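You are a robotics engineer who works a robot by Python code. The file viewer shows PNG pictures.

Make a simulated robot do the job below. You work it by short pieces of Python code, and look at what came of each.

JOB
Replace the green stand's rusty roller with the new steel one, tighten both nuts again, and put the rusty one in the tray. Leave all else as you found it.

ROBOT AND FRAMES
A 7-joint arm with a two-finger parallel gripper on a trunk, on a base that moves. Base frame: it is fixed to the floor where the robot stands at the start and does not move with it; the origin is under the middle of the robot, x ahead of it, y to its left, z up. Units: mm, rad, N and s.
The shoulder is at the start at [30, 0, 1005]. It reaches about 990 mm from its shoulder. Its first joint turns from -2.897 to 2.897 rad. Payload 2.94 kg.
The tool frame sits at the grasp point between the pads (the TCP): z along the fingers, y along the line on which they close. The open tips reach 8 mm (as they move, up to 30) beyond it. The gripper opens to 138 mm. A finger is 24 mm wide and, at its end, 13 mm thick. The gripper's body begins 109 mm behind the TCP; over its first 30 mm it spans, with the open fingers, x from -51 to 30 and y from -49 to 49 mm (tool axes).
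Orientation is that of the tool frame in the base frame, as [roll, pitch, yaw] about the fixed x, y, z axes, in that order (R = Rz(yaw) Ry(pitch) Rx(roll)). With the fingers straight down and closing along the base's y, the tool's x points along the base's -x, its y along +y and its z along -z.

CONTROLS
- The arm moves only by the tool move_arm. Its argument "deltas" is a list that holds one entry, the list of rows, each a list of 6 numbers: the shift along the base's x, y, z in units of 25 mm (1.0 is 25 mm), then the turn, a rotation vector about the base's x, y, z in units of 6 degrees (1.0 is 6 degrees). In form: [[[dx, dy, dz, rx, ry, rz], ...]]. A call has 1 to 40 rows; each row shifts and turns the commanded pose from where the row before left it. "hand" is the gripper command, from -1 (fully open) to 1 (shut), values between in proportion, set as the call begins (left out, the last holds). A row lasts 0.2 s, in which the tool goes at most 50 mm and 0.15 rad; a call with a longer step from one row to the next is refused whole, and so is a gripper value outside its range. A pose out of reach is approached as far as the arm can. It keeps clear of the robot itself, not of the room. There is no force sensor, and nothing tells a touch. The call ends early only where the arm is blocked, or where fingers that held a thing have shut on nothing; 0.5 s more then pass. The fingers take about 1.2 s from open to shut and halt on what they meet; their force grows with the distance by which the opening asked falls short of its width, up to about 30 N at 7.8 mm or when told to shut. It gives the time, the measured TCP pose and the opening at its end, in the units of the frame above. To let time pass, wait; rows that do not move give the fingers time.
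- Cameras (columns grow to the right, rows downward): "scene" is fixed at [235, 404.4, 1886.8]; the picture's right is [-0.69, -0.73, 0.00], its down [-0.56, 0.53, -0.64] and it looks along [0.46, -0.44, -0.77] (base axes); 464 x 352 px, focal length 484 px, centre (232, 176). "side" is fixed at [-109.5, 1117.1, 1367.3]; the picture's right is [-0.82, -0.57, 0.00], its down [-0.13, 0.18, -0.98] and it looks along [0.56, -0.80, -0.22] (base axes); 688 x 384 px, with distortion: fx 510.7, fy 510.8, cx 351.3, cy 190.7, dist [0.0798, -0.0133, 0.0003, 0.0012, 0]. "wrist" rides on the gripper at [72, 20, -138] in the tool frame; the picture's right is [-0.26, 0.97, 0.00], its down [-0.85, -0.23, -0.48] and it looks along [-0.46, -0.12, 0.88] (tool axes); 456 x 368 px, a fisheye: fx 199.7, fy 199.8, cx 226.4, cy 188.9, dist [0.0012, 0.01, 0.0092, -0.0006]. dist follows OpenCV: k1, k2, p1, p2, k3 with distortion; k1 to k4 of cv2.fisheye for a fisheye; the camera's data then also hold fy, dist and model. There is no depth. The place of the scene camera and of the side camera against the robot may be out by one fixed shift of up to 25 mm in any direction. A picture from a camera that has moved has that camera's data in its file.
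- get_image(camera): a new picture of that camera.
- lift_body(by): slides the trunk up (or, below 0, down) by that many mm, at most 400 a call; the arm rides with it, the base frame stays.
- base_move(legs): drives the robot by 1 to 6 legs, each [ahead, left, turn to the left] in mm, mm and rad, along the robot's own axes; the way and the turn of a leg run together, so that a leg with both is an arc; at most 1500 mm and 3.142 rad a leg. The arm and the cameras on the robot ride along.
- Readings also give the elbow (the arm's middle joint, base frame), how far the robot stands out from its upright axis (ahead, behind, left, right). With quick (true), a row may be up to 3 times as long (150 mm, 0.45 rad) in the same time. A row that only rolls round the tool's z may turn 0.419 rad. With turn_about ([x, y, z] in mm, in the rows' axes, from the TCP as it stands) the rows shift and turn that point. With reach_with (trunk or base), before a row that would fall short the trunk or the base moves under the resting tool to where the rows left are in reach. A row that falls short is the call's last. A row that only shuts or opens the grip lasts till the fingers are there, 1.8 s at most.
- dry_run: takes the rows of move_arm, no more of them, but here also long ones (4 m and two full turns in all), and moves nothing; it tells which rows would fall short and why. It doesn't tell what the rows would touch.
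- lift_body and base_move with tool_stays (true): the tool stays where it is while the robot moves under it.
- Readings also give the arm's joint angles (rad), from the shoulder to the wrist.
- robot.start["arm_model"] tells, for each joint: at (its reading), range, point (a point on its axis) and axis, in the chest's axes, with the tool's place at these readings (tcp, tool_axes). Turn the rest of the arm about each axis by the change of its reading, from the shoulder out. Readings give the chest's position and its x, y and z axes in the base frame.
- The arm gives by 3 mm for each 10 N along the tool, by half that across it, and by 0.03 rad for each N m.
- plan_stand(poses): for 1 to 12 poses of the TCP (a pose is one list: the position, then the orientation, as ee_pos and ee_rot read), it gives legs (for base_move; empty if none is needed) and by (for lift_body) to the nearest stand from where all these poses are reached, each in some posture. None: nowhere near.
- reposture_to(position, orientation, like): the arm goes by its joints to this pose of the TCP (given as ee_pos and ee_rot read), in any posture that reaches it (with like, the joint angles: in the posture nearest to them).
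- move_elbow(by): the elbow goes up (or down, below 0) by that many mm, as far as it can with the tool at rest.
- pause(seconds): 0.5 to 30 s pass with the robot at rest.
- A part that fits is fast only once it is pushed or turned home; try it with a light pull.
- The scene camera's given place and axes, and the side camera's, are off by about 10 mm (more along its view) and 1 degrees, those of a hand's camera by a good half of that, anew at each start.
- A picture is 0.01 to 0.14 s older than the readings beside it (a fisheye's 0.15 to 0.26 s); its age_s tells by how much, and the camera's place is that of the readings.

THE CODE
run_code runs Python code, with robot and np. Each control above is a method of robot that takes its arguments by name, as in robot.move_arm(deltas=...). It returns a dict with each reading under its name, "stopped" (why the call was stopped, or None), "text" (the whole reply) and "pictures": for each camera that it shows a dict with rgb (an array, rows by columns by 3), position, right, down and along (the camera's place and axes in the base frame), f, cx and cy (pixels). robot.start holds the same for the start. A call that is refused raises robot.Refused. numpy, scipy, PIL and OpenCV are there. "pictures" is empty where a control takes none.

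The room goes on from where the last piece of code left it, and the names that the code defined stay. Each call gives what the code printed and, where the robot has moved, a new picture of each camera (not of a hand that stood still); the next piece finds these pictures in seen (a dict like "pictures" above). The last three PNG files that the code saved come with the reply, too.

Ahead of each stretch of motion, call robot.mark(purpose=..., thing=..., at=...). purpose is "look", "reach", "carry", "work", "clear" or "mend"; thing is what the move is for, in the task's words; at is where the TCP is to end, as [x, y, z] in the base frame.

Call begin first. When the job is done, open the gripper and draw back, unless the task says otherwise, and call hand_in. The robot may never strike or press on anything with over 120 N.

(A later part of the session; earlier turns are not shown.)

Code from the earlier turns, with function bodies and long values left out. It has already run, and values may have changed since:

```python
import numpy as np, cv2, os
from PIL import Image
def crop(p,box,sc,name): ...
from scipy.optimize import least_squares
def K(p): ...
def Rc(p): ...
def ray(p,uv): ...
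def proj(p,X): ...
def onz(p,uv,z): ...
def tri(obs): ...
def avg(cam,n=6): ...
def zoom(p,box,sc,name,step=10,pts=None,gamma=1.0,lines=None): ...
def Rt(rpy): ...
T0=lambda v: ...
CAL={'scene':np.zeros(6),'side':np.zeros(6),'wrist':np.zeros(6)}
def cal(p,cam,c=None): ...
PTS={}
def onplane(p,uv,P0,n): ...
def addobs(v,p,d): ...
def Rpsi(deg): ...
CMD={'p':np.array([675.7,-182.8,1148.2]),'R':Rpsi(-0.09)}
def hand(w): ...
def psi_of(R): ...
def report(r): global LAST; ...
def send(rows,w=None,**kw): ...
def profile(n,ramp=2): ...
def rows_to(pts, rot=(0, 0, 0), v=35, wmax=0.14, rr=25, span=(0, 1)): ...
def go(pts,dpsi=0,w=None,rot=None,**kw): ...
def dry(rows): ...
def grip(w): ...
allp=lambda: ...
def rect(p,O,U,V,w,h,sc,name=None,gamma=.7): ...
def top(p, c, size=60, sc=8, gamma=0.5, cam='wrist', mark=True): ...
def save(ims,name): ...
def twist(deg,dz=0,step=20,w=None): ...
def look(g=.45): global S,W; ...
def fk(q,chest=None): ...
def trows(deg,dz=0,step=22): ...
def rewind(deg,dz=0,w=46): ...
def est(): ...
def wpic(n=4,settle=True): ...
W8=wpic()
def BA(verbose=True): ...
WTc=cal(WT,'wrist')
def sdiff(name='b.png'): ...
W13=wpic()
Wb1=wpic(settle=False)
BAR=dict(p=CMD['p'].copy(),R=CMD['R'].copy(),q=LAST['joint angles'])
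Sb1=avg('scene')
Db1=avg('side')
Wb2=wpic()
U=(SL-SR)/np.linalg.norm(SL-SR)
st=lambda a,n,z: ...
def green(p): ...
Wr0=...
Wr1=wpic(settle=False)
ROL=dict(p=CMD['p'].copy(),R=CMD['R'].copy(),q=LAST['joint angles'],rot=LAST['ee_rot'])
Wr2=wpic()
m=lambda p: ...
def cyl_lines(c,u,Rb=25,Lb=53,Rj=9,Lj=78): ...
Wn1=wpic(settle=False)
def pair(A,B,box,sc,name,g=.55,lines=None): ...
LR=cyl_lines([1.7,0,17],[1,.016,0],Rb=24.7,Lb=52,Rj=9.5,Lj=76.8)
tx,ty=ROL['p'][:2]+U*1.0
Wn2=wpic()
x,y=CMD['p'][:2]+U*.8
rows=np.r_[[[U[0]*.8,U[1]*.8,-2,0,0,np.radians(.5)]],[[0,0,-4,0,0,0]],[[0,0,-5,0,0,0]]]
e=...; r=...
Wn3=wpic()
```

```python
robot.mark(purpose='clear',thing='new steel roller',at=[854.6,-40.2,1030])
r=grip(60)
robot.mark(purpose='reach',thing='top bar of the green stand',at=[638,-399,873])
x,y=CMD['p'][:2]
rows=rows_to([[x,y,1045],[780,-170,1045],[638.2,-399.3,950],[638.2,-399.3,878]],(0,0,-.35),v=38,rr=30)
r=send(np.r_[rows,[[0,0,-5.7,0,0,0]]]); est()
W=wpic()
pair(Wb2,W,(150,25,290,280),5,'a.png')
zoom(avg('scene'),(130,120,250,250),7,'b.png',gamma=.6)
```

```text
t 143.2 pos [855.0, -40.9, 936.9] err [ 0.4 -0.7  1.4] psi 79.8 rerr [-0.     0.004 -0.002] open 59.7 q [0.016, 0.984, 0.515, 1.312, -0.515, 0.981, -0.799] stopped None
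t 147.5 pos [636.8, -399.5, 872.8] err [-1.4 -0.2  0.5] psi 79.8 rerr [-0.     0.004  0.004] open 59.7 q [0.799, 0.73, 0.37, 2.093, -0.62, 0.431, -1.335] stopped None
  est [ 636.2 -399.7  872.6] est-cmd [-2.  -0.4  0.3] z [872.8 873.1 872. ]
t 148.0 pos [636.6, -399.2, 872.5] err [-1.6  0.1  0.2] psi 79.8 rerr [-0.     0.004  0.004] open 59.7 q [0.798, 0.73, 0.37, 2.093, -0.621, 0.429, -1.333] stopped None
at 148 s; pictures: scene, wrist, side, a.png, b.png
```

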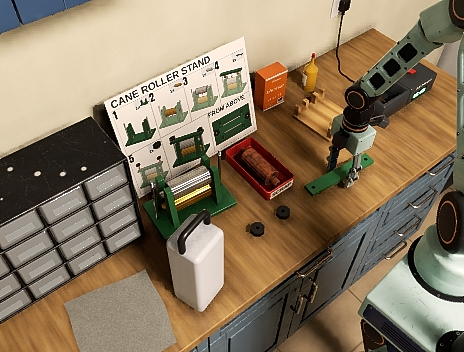

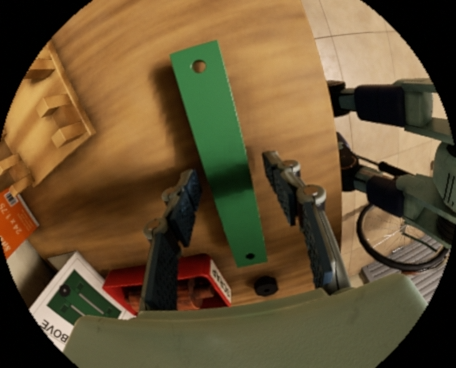

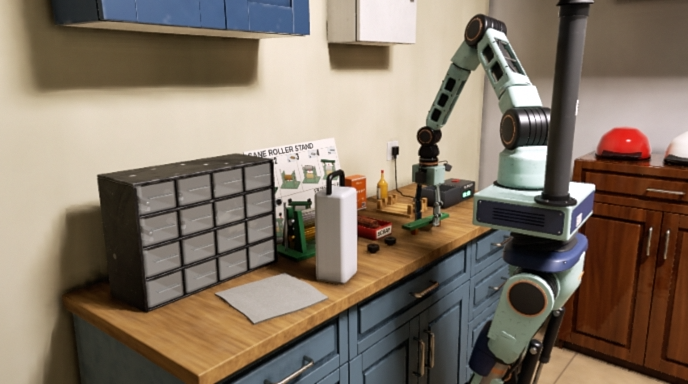

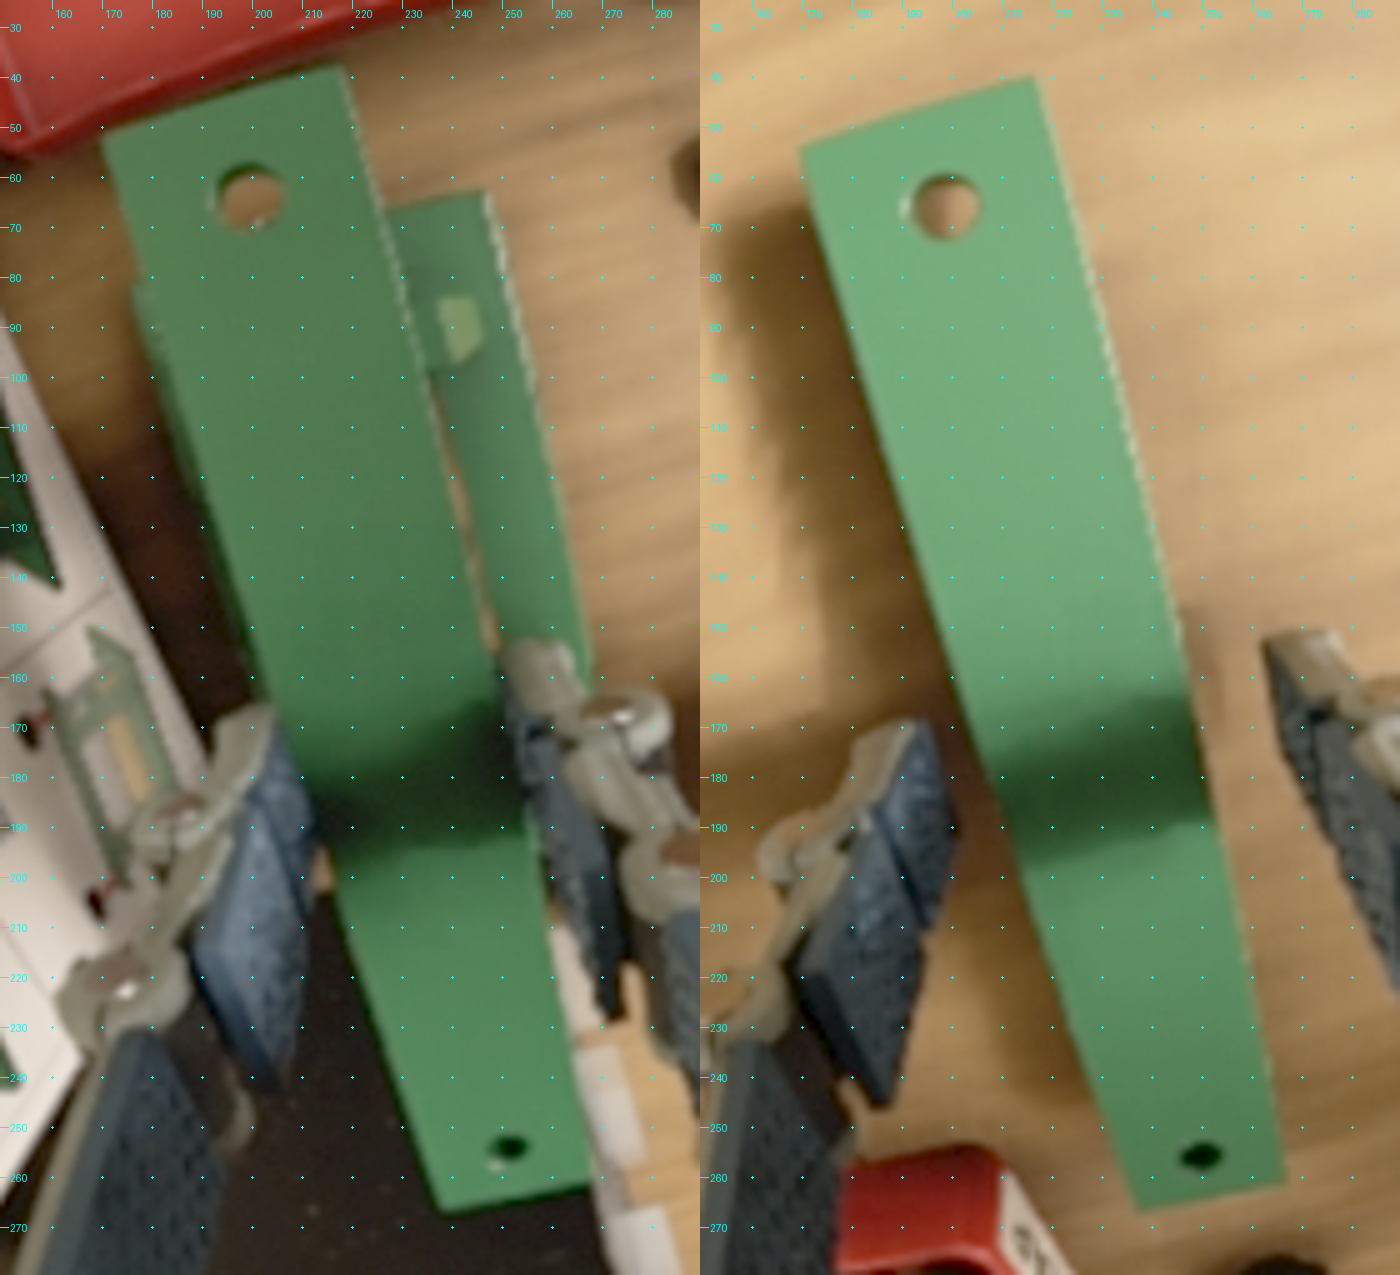

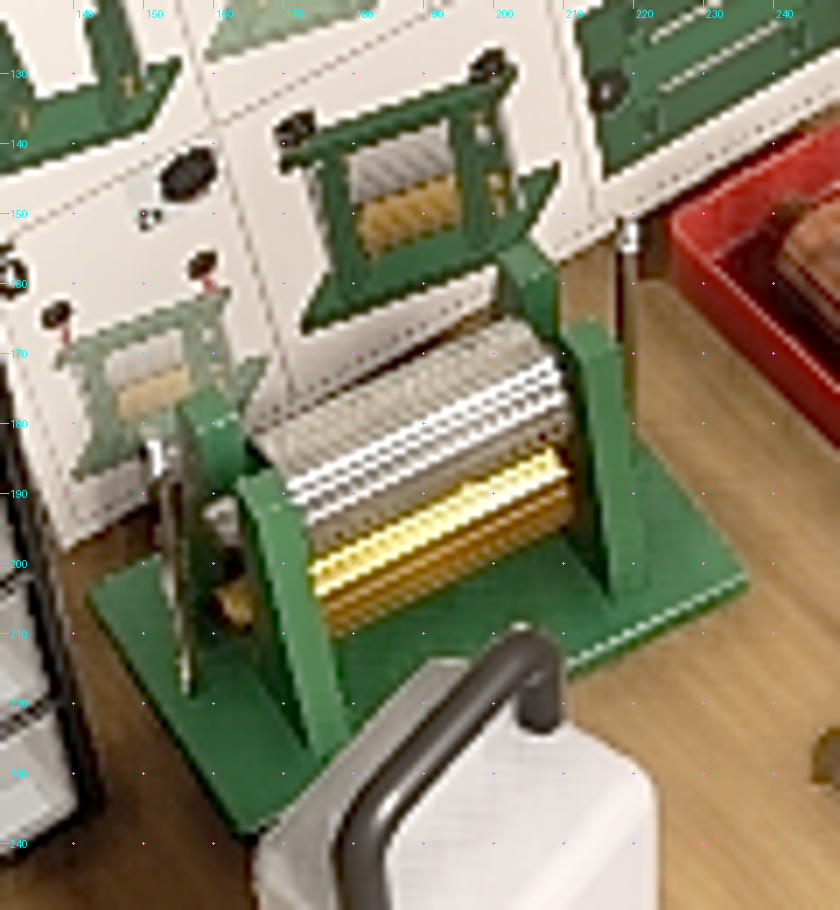

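```python
r=grip(0); assert 34<r['opening']<38
robot.mark(purpose='carry',thing='top bar of the green stand',at=[854.5,-42.5,983])
x,y=CMD['p'][:2]; tx,ty=np.array([854.6,-41.6])-U*1.6
rows=rows_to([[x,y,950],[770,-150,1062],[tx,ty,1060],[tx,ty,1018]],(0,0,psi_of(BAR['R'])-psi_of(CMD['R'])),v=34,rr=28)
rows=np.r_[[rows[0]*.35,rows[0]*.65],rows[1:],[[0,0,-3,0,0,0]]]
r=send(rows)
Wb4=wpic(); est()
pair(Wb1,Wb4,(150,25,290,280),5,'a.png')
pair(Wb1,Wb4,(165,30,235,100),10,'b.png')
pair(Wb1,Wb4,(220,220,290,290),10,'c.png')
```

```text
t 148.7 pos [637.0, -399.3, 872.7] err [-1.2  0.   0.4] psi 79.3 rerr [-0.001  0.003 -0.005] open 36.0 q [0.796, 0.73, 0.368, 2.093, -0.618, 0.429, -1.33] stopped None
t 154.0 pos [853.9, -42.5, 1015.8] err [-0.4  0.7  0.8] psi 79.3 rerr [-0.001  0.003 -0.002] open 36.0 q [0.051, 0.876, 0.578, 1.285, -0.483, 1.121, -0.819] stopped None
t 154.5 pos [853.9, -42.5, 1015.7] err [-0.4  0.7  0.7] psi 79.3 rerr [-0.001  0.003 -0.002] open 36.0 q [0.051, 0.876, 0.578, 1.285, -0.483, 1.121, -0.819] stopped None
  est [ 854.3  -42.7 1016.1] est-cmd [-0.   0.5  1.1] z [1015.7 1017.2 1015.4]
at 154 s; pictures: scene, wrist, side, a.png, b.png, c.png
```

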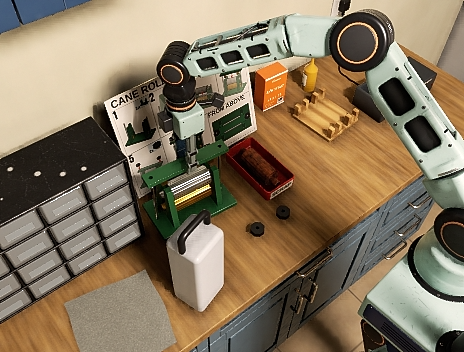

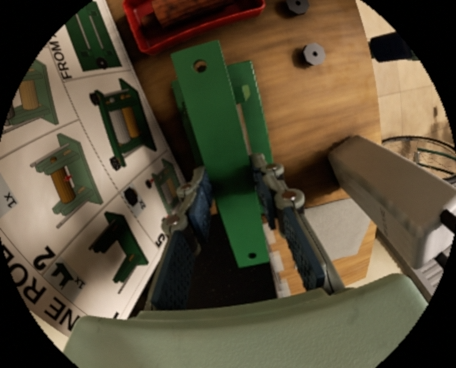

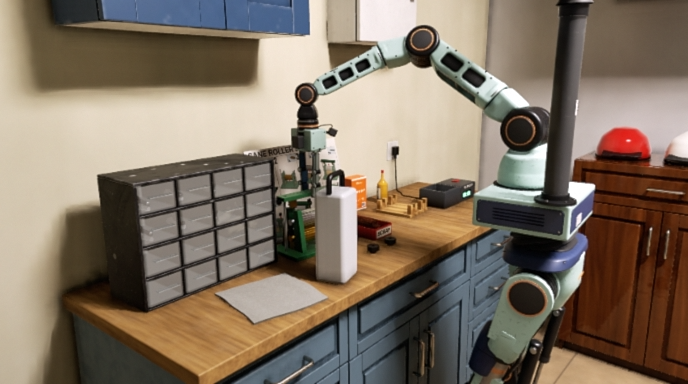

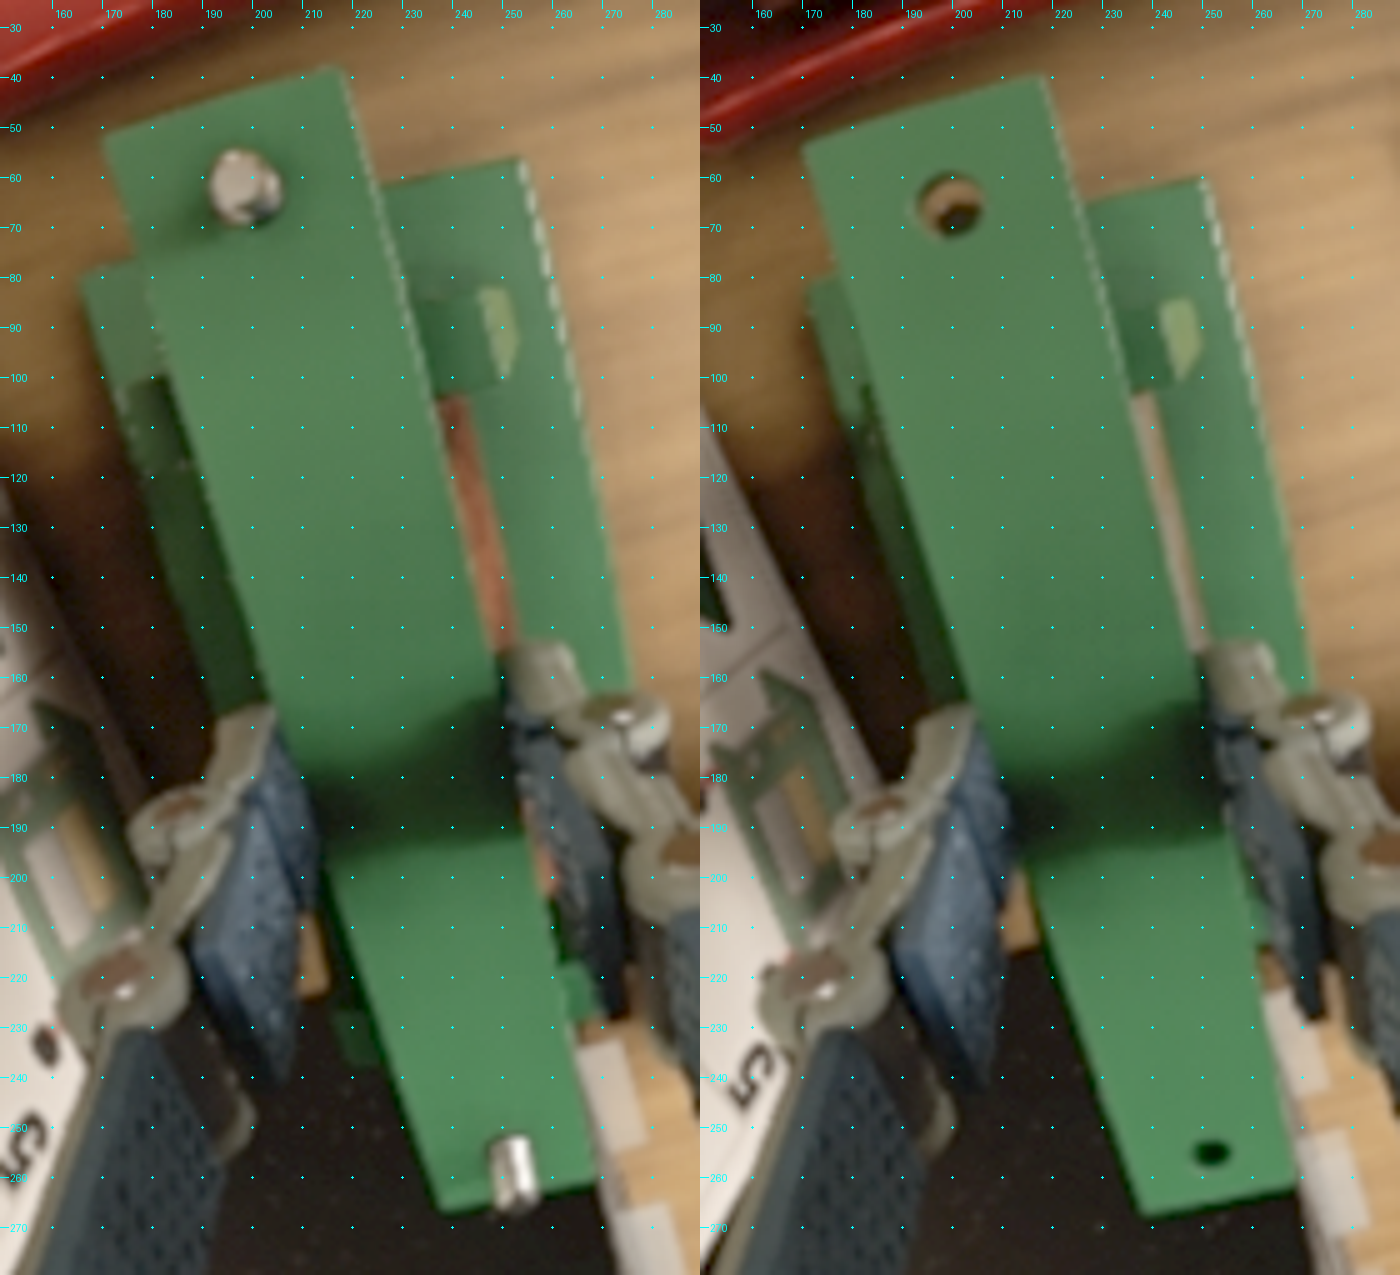

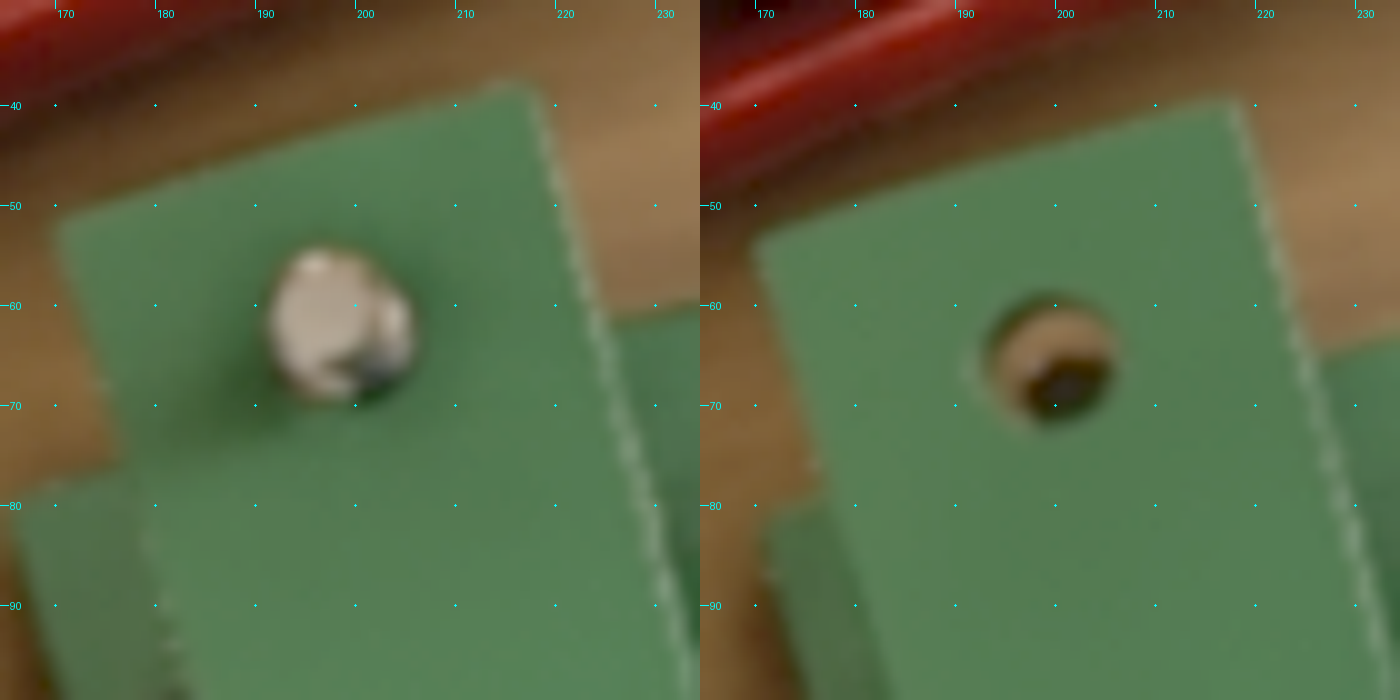

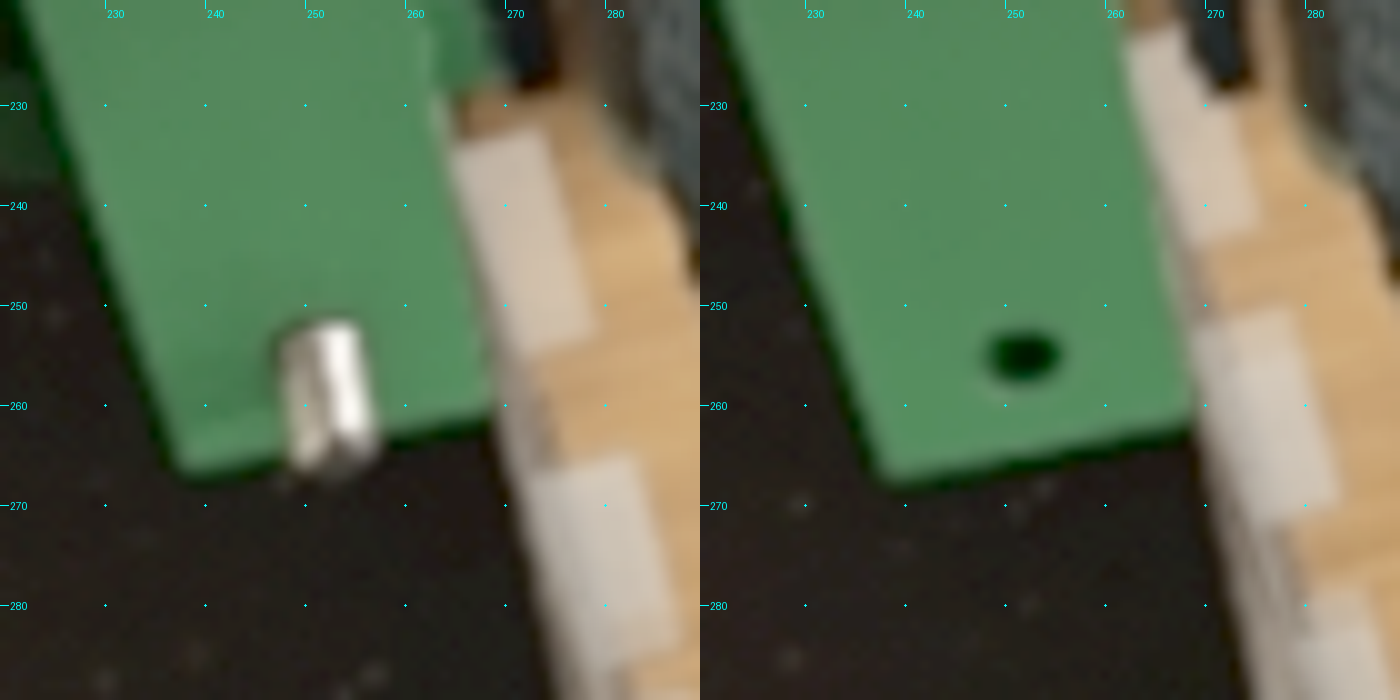

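```python
hR=onz(WTc,(199.5,65.7),13.3); hL=onz(WTc,(251.6,255.7),13.3); sR=onz(WTc,(201.5,69.3),30)
print(hR,hL,sR,proj(WTc,[hR[0],hR[1],30]))
print('ref',onz(WTc,(199.6,63.8),14),onz(WTc,(251,254.8),14),onz(WTc,(197,60.3),-2))
# relative pose from static features, against W13 (bar seated, same height) and Wr0 (studs bare)
def relpose(A,B,pts,hw=9):
    Ac=cal(A,'wrist');Bc=cal(B,'wrist'); X=[];uvB=[]
    ga=cv2.cvtColor(A['rgb'],cv2.COLOR_RGB2GRAY).astype(np.float32)**.6;gb=cv2.cvtColor(B['rgb'],cv2.COLOR_RGB2GRAY).astype(np.float32)**.6
    for x in pts:
        ua=proj(Ac,x);ub=proj(Bc,x)
        if min(ua.min(),ub.min())<hw+5: continue
        up=lambda g,u,h:cv2.resize(cv2.getRectSubPix(g,(2*h+1,2*h+1),tuple(map(float,u))),None,fx=8,fy=8,interpolation=cv2.INTER_CUBIC)
        m=cv2.matchTemplate(up(gb,ub,hw+4),up(ga,ua,hw),cv2.TM_CCOEFF_NORMED);_,mx,_,loc=cv2.minMaxLoc(m)
        if mx>.9: X.append(x);uvB.append(ub+(np.array(loc)-32)/8)
    X=np.array(X);uvB=np.array(uvB)
    f=lambda c:np.r_[(proj(cal(B,'wrist',CAL['wrist']+c),X)-uvB).ravel()/.2,c[:3]/1.5,c[3:]/.002]
    o=least_squares(f,np.zeros(6),loss='soft_l1',x_scale=[1,1,1,.003,.003,.003]); print(len(X),'pts',o.x.round(3),'rms',np.sqrt((o.fun[:-6]**2).mean())*.2)
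    return cal(B,'wrist',CAL['wrist']+o.x)
pn=np.cross(PTS['pa1']-PTS['pn1'],PTS['postTR']-PTS['postBR'])
def feats(A):
    Ac=cal(A,'wrist'); g=cv2.cvtColor(A['rgb'],cv2.COLOR_RGB2GRAY); out=[]
    for uv in cv2.goodFeaturesToTrack(g,250,.02,10)[:,0]:
        x=onplane(Ac,uv,PTS['pa2'],pn)
        if -360<x[1]<30 and 850<x[2]<1080 and 930<x[0]<1060 and np.linalg.norm(proj(Ac,x)-uv)<1 and uv[0]<140 and np.hypot(uv[0]-226,uv[1]-189)<215: out.append(x)
    return out+[np.array([671.9,-113.6,840.3]),PTS['baseFR'],PTS['trayBLt'],onz(Ac,proj(Ac,[700,40,822]),822)]
for A,uvs,z in((W13,[(202,68.3),(247.6,235.8)],970),(Wr0,[(197.7,63.3),(249.5,253.5)],986)):
    Bc=relpose(A,Wb4,feats(A)); Ac=cal(A,'wrist')
    st_=[onz(Ac,uv,z) for uv in uvs]
    zt=Bc['position'][2]-(13.3-WTc['position'][2])
    ho=[onz(Bc,uv,zt) for uv in[(199.5,65.7),(251.6,255.7)]]
    print(np.round(st_,1),np.round(ho,1))
```

```text
[91.18568382  0.66775101 13.3       ] [-93.18870592   0.57230469  13.3       ] [ 9.03578076e+01 -4.85293134e-02  3.00000000e+01] [202.11072568  68.07423171]
ref [92.62492313  1.0410697  14.        ] [-92.33112866   0.13251425  14.        ] [92.83024086  1.41948456 -2.        ]
60 pts [ 0.867 -0.381 -0.578  0.001 -0.     0.   ] rms 0.11162712062326817
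[[ 836.9 -134.5  970. ]
 [ 870.6   48.5  970. ]] [[ 835.5 -133.  1002.5]
 [ 869.5   48.2 1002.5]]
58 pts [-0.056  0.277 -0.661  0.001 -0.001 -0.   ] rms 0.34281592644133696
[[ 836.9 -133.   986. ]
 [ 871.1   47.5  986. ]] [[ 836.5 -132.9 1002.9]
 [ 870.5   48.4 1002.9]]
at 154 s; pictures: none, as the robot has not moved
```

```python
r=send([[.7,.4,-1.5,0,0,np.radians(.15)],[0,0,-3,0,0,0],[0,0,-3,0,0,0],[0,0,-3,0,0,0]]); e=est()
x,y=CMD['p'][:2]
if e[2]-CMD['p'][2]<2.8 and not r['stopped']:
    W=wpic(settle=False)
    g0,g1=green(Wb4)[235:275,225:275],green(W)[235:275,225:275]; iou=(g0&g1).sum()/(g0|g1).sum(); print(iou)
    if iou>.85:
        r=go([x,y,980],v=7); e=est()
Wb5=wpic()
pair(Wb1,Wb5,(150,25,290,280),5,'a.png')
S=avg('scene');D=avg('side')
def pair2(A,B,box,sc,name,g=.6):
    zoom(A,box,sc,'t1.png',gamma=g);zoom(B,box,sc,'t2.png',gamma=g)
    im=np.hstack([np.array(Image.open('t1.png')),np.array(Image.open('t2.png'))]); os.remove('t1.png');os.remove('t2.png'); Image.fromarray(im).save(name)
pair2(Sb1,S,(135,135,240,240),7,'b.png');pair2(Db1,D,(270,185,325,260),12,'c.png')
```

```text
t 155.7 pos [855.3, -42.6, 1005.9] err [0.3 0.2 1.4] psi 79.3 rerr [-0.001  0.003 -0.005] open 36.0 q [0.047, 0.89, 0.571, 1.29, -0.489, 1.103, -0.815] stopped None
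  est [ 854.9  -42.7 1005.7] est-cmd [-0.1  0.1  1.2] z [1005.9 1006.7 1004.5]
0.9770867430441899
t 157.1 pos [854.1, -43.1, 983.9] err [-0.9 -0.3  3.9] psi 79.3 rerr [-0.001  0.003 -0.005] open 36.0 q [0.038, 0.92, 0.557, 1.299, -0.499, 1.065, -0.806] stopped None
  est [854.  -42.4 984.4] est-cmd [-1.   0.4  4.4] z [983.9 984.9 984.5]
t 157.6 pos [854.1, -43.1, 983.8] err [-0.9 -0.3  3.8] psi 79.3 rerr [-0.     0.005 -0.005] open 36.0 q [0.04, 0.922, 0.557, 1.297, -0.499, 1.066, -0.808] stopped None
at 158 s; pictures: scene, wrist, side, a.png, b.png, c.png
```

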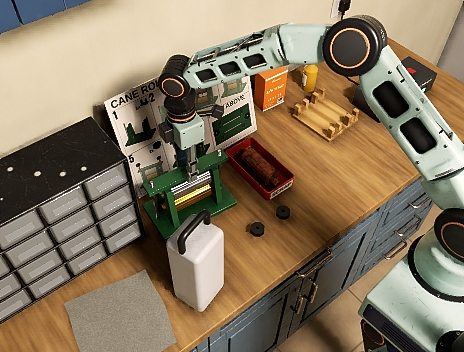

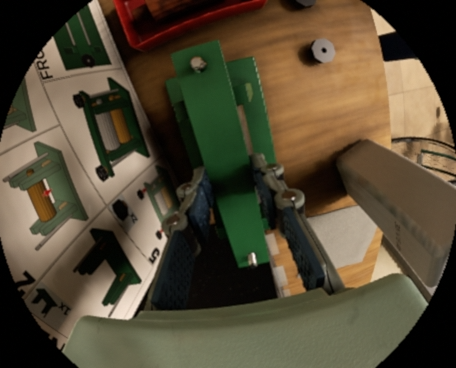

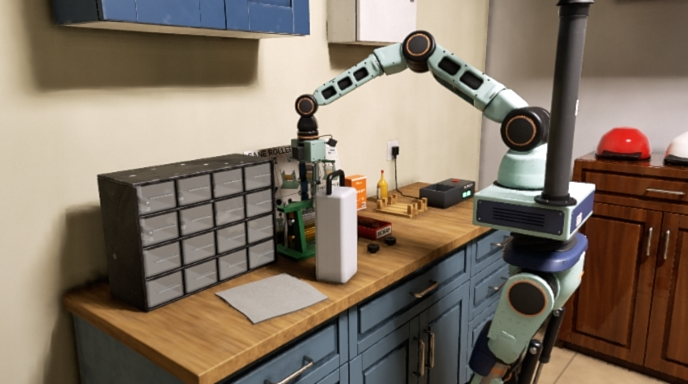

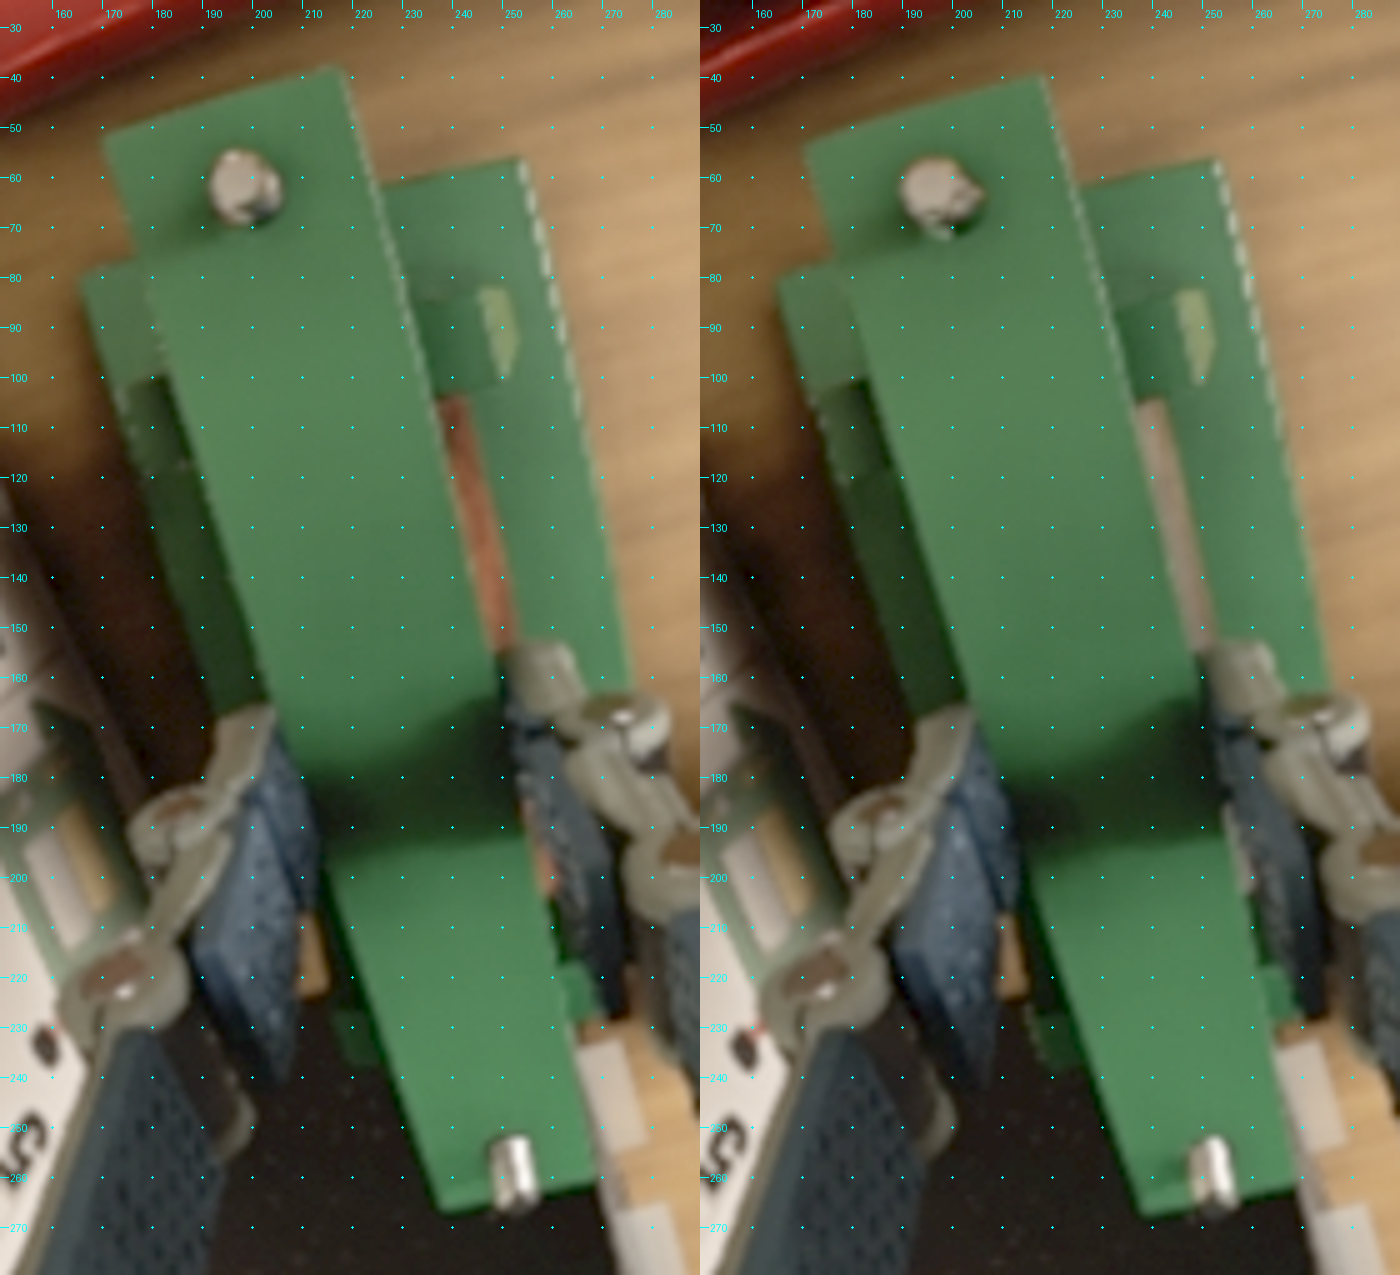

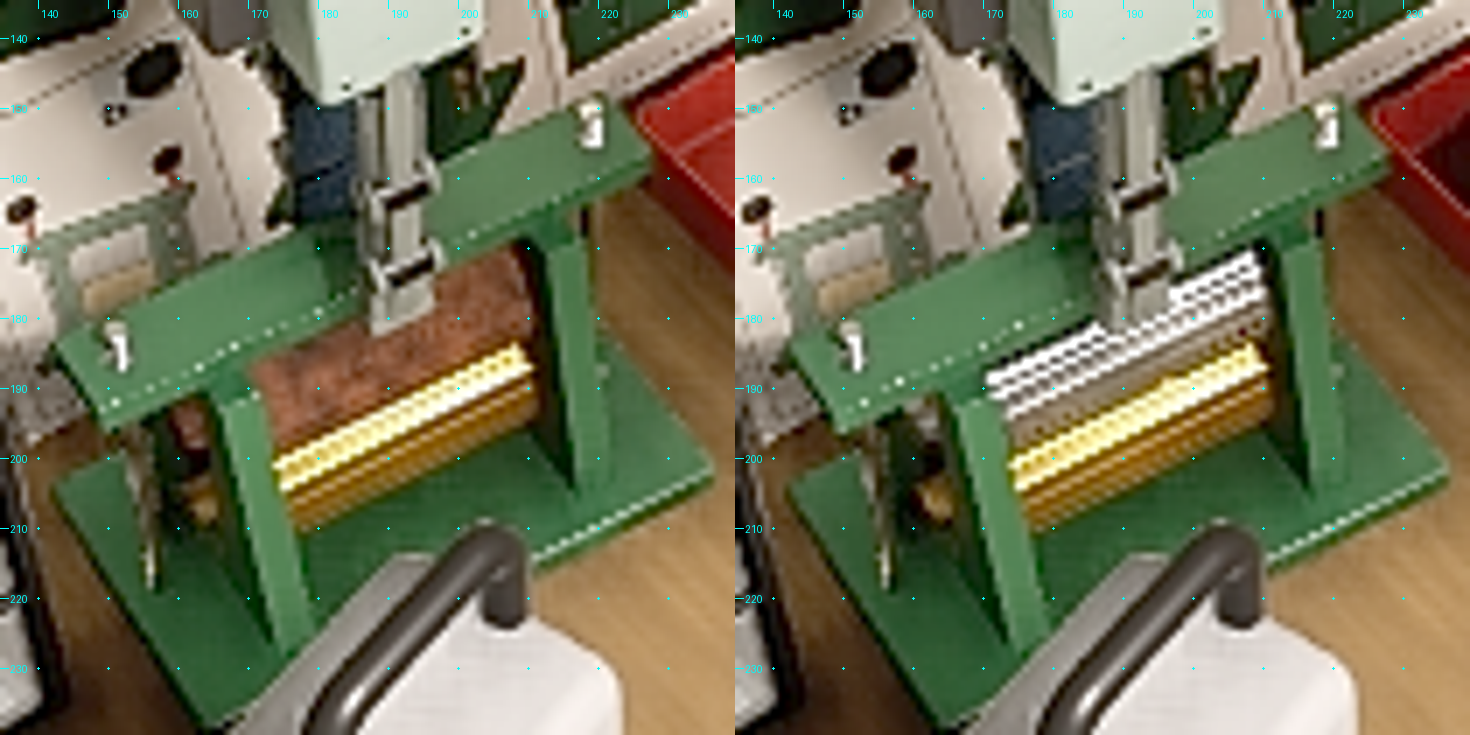

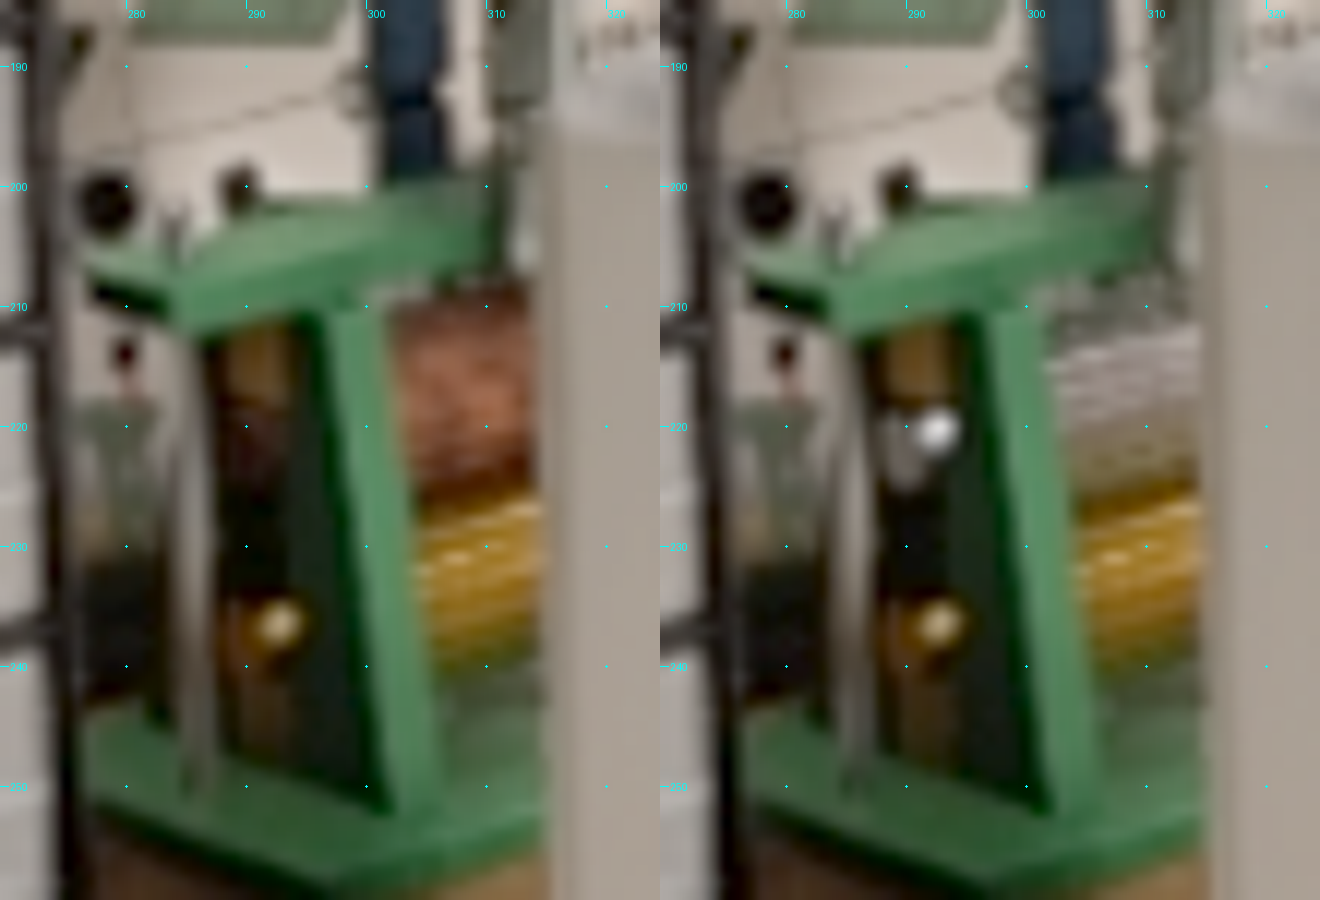

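```python
robot.mark(purpose='clear',thing='top bar of the green stand',at=[855,-43,1030])
r=grip(52)
robot.mark(purpose='reach',thing='right nut of the green stand',at=[664,-200,860])
x,y=CMD['p'][:2]
r=go([[x,y,1040],[765,-110,1025],[664,-200.3,930],[664,-200.3,880]],dpsi=131.8-psi_of(CMD['R']),v=36,rr=22,span=(.12,.92))
W=wpic(); e=est()
zoom(WTc|{'rgb':W['rgb']},(185,125,280,215),10,'a.png',gamma=.5,pts=[[0,0,e[2]-840.3]])
```

```text
t 158.4 pos [853.5, -42.6, 981.3] err [-1.5  0.2  1.3] psi 79.3 rerr [-0.001  0.005 -0.005] open 52.0 q [0.038, 0.925, 0.555, 1.297, -0.501, 1.063, -0.806] stopped None
t 161.6 pos [662.6, -199.9, 881.6] err [-1.4  0.4  1.6] psi 131.8 rerr [ 0.004  0.    -0.001] open 52.0 q [0.476, 0.738, 0.574, 2.169, -0.89, 0.485, -1.501] stopped None
t 162.1 pos [662.6, -199.7, 881.7] err [-1.4  0.6  1.7] psi 131.8 rerr [ 0.002 -0.001 -0.001] open 52.0 q [0.476, 0.738, 0.574, 2.169, -0.89, 0.485, -1.501] stopped None
  est [ 663.  -200.   881.7] est-cmd [-1.   0.3  1.7] z [881.7 882.3 881.1]
at 162 s; pictures: scene, wrist, side, a.png
```

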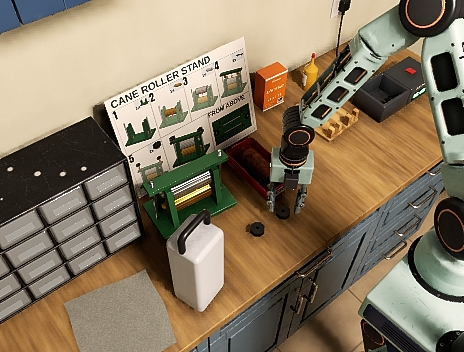

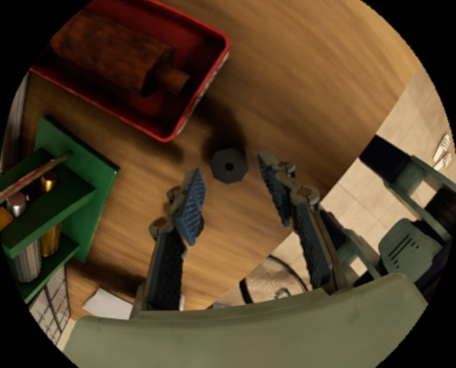

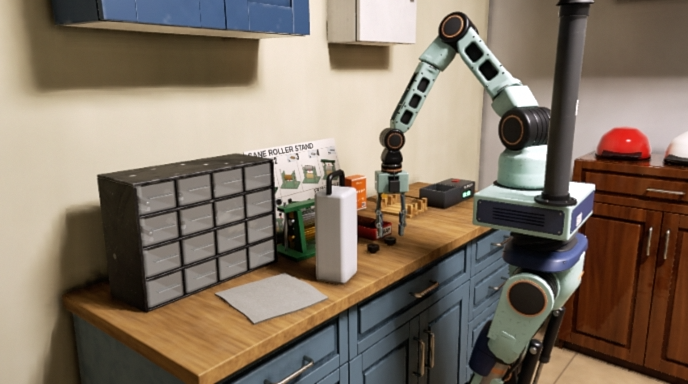

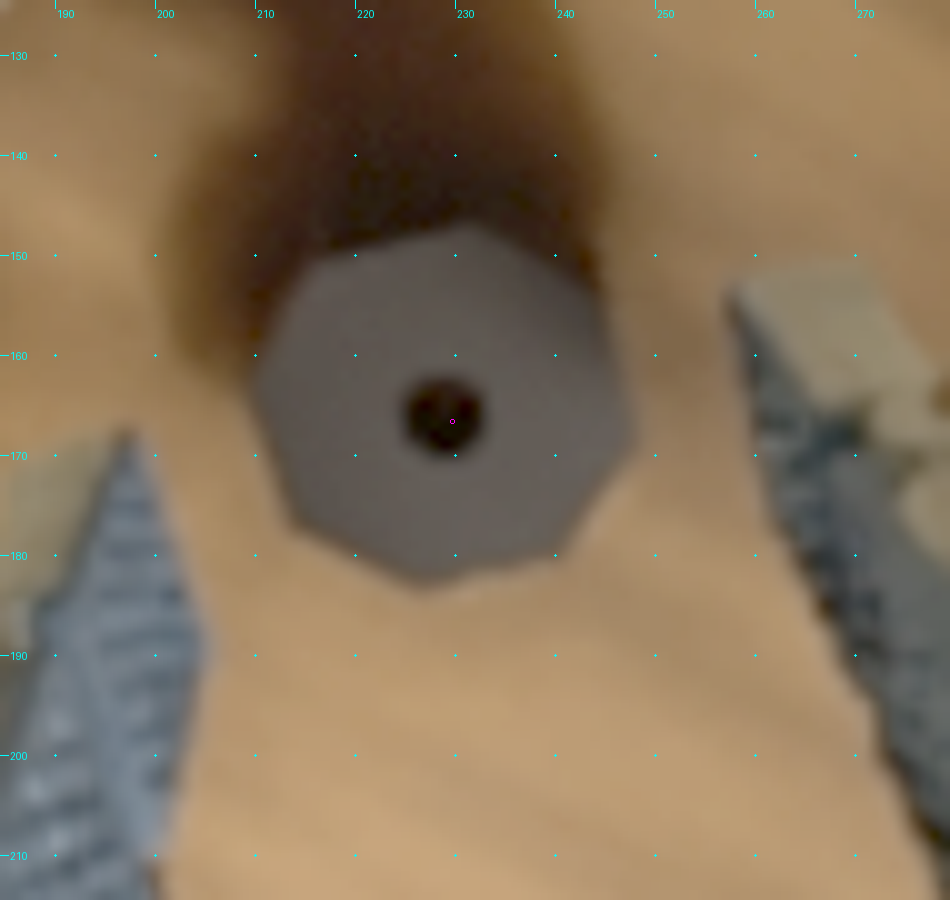

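```python
d=CMD['R']@np.array([.3,-.5,0])
r=go([CMD['p'][0]+d[0],CMD['p'][1]+d[1],859.6],v=10); est()
r=grip(0); assert 33<r['opening']<38
robot.mark(purpose='carry',thing='right nut of the green stand',at=[837.3,-135,1015])
x,y=CMD['p'][:2]
rows=rows_to([[x,y,940],[760,-165,1058],[837.4,-135.1,1058],[837.4,-135.1,1033]],(0,0,60),v=34,rr=20,span=(.08,.92))
r=send(np.r_[rows,[[0,0,-3,0,0,0]]])
Wm=wpic(); e=est()
pair(W8,Wm,(185,110,280,205),8,'a.png',g=.5)
def feats2(A):
    Ac=cal(A,'wrist'); g=cv2.cvtColor(A['rgb'],cv2.COLOR_RGB2GRAY); out=[]
    for uv in cv2.goodFeaturesToTrack(g,300,.02,8)[:,0]:
        x=onplane(Ac,uv,PTS['pa2'],pn)
        if -360<x[1]<30 and 850<x[2]<1080 and 930<x[0]<1060 and np.linalg.norm(proj(Ac,x)-uv)<1 and np.hypot(uv[0]-226,uv[1]-189)<215: out.append(x)
    return out+[PTS['baseBR'],PTS['baseBL'],PTS['trayBLt'],PTS['trayBRt']]
Bc=relpose(W8,Wm,feats2(W8)+[PTS['clothA'],onz(cal(W8,'wrist'),(88,120),958),onz(cal(W8,'wrist'),(388,174),828)])
print(onz(cal(W8,'wrist'),(230.5,175.5),W8['position'][2]-138.2-20.4),onz(Bc,(230.5,175.5),Wm['position'][2]-138.2-20.4))
```

```text
t 163.3 pos [665.1, -200.6, 861.6] err [ 0.5 -0.4  2. ] psi 131.8 rerr [ 0.004  0.    -0.001] open 52.0 q [0.429, 0.782, 0.52, 2.155, -0.935, 0.445, -1.459] stopped None
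  est [ 664.7 -199.6  862. ] est-cmd [0.2 0.6 2.4] z [861.6 862.2 862.3]
t 164.4 pos [665.4, -200.7, 861.7] err [ 0.8 -0.5  2.1] psi 131.8 rerr [ 0.004  0.    -0.001] open 35.1 q [0.431, 0.782, 0.522, 2.154, -0.935, 0.447, -1.461] stopped None
t 167.3 pos [836.8, -136.4, 1031.8] err [-0.6 -1.3  1.8] psi -168.0 rerr [-0.    -0.001  0.003] open 35.1 q [0.468, 0.929, 1.009, 1.457, -0.812, 1.208, -2.7] stopped None
t 167.8 pos [836.8, -136.1, 1032.1] err [-0.6 -1.   2.1] psi -168.0 rerr [-0.    -0.001  0.003] open 35.1 q [0.468, 0.929, 1.009, 1.457, -0.812, 1.208, -2.7] stopped None
  est [ 836.6 -136.2 1032.3] est-cmd [-0.8 -1.1  2.3] z [1032.1 1032.7 1031.9]
63 pts [-0.387 -0.764 -0.886 -0.001 -0.002 -0.   ] rms 0.4152815587498241
[ 839.37441023 -134.72466853  999.1       ] [ 838.04929289 -137.18575212 1011.6       ]
at 168 s; pictures: scene, wrist, side, a.png
```

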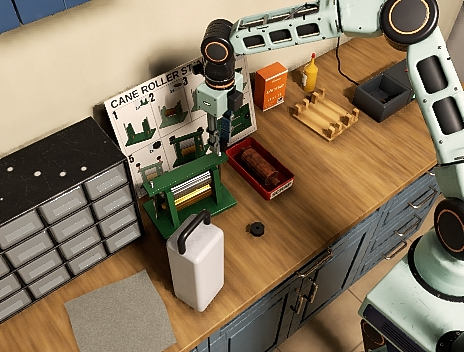

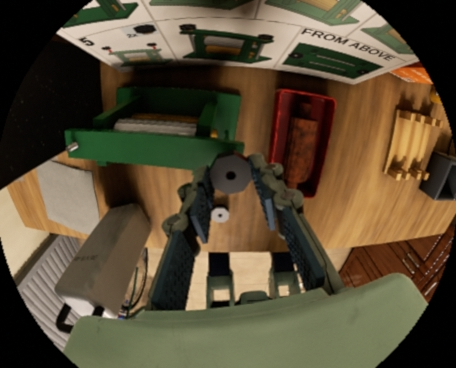

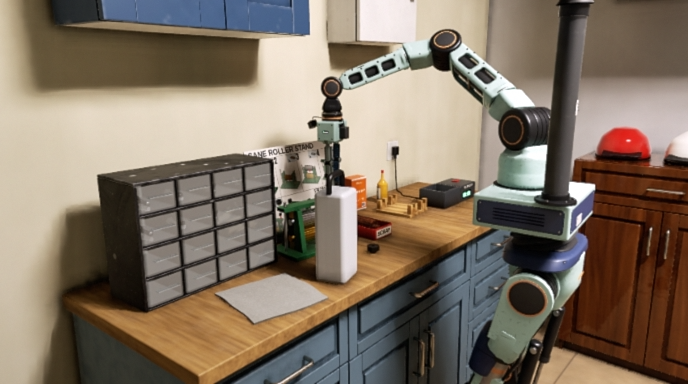

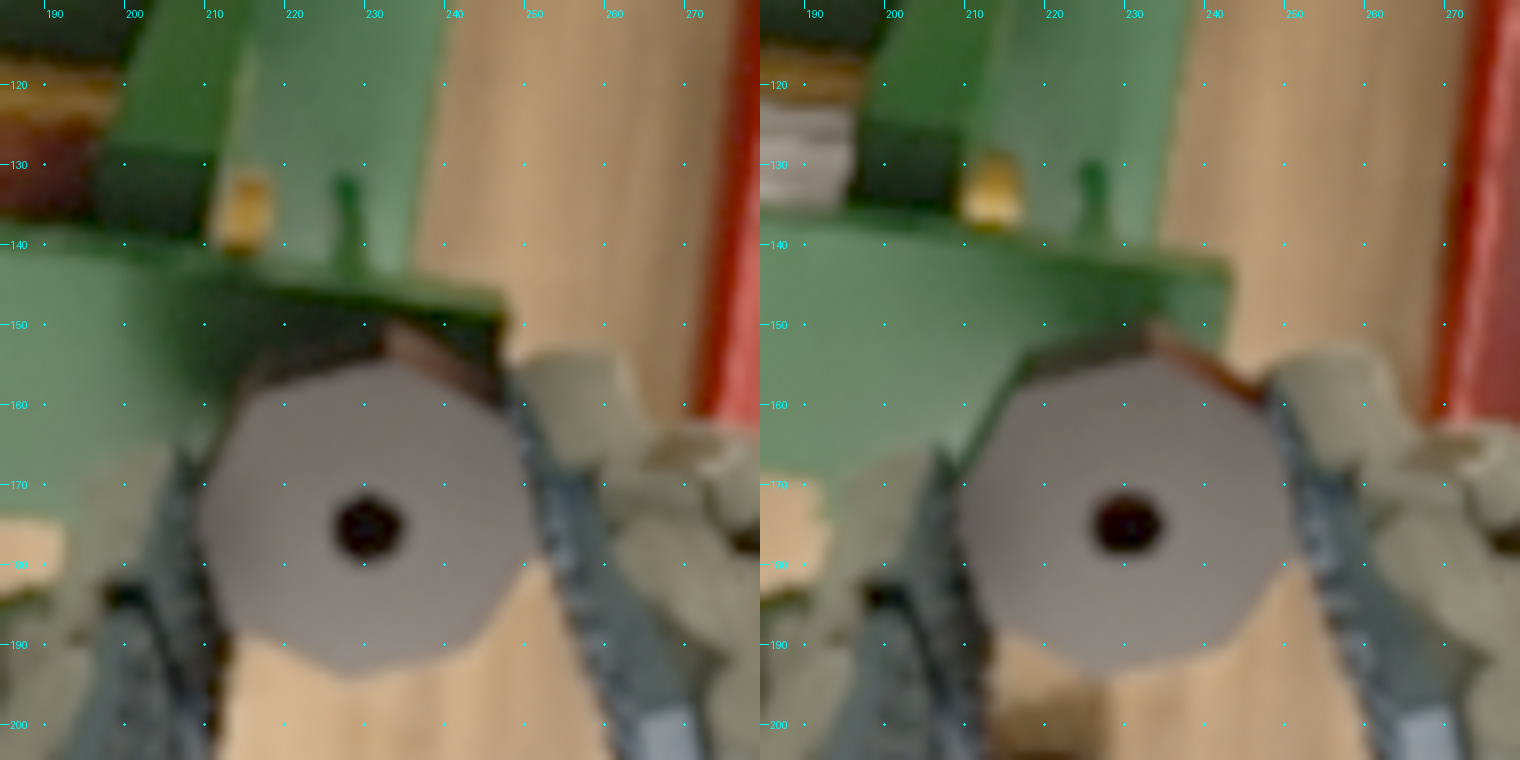

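```python
r=send([[.9,1.8,-1,0,0,0],[0,0,-2,0,0,0],[0,0,-3,0,0,0],[0,0,-3,0,0,0],[0,0,-2,0,0,0]]); e=est()
if e[2]-CMD['p'][2]<3.3 and not r['stopped']:
    r=send([[0,0,-3,0,0,0],[0,0,-3,0,0,0],[0,0,-2,0,0,0]]); e=est()
W=wpic()
pair(W8,W,(185,110,280,205),8,'a.png',g=.5)
```

```text
t 169.2 pos [836.8, -134.9, 1020.8] err [-1.5 -1.6  1.8] psi -168.0 rerr [-0.    -0.001  0.003] open 35.1 q [0.457, 0.944, 0.995, 1.461, -0.822, 1.189, -2.69] stopped None
  est [ 837.  -134.2 1021.1] est-cmd [-1.3 -0.9  2.1] z [1020.8 1021.2 1021.4]
t 170.1 pos [836.0, -134.4, 1015.0] err [-2.3 -1.1  4. ] psi -168.1 rerr [-0.    -0.001  0.001] open 35.1 q [0.456, 0.951, 0.99, 1.464, -0.826, 1.178, -2.688] stopped None
  est [ 836.2 -133.9 1015.1] est-cmd [-2.1 -0.6  4.1] z [1015.  1014.8 1015.6]
t 170.6 pos [836.0, -134.3, 1015.0] err [-2.3 -1.   4. ] psi -168.1 rerr [-0.001  0.001  0.001] open 35.1 q [0.456, 0.951, 0.988, 1.464, -0.826, 1.18, -2.688] stopped None
at 171 s; pictures: scene, wrist, side, a.png
```

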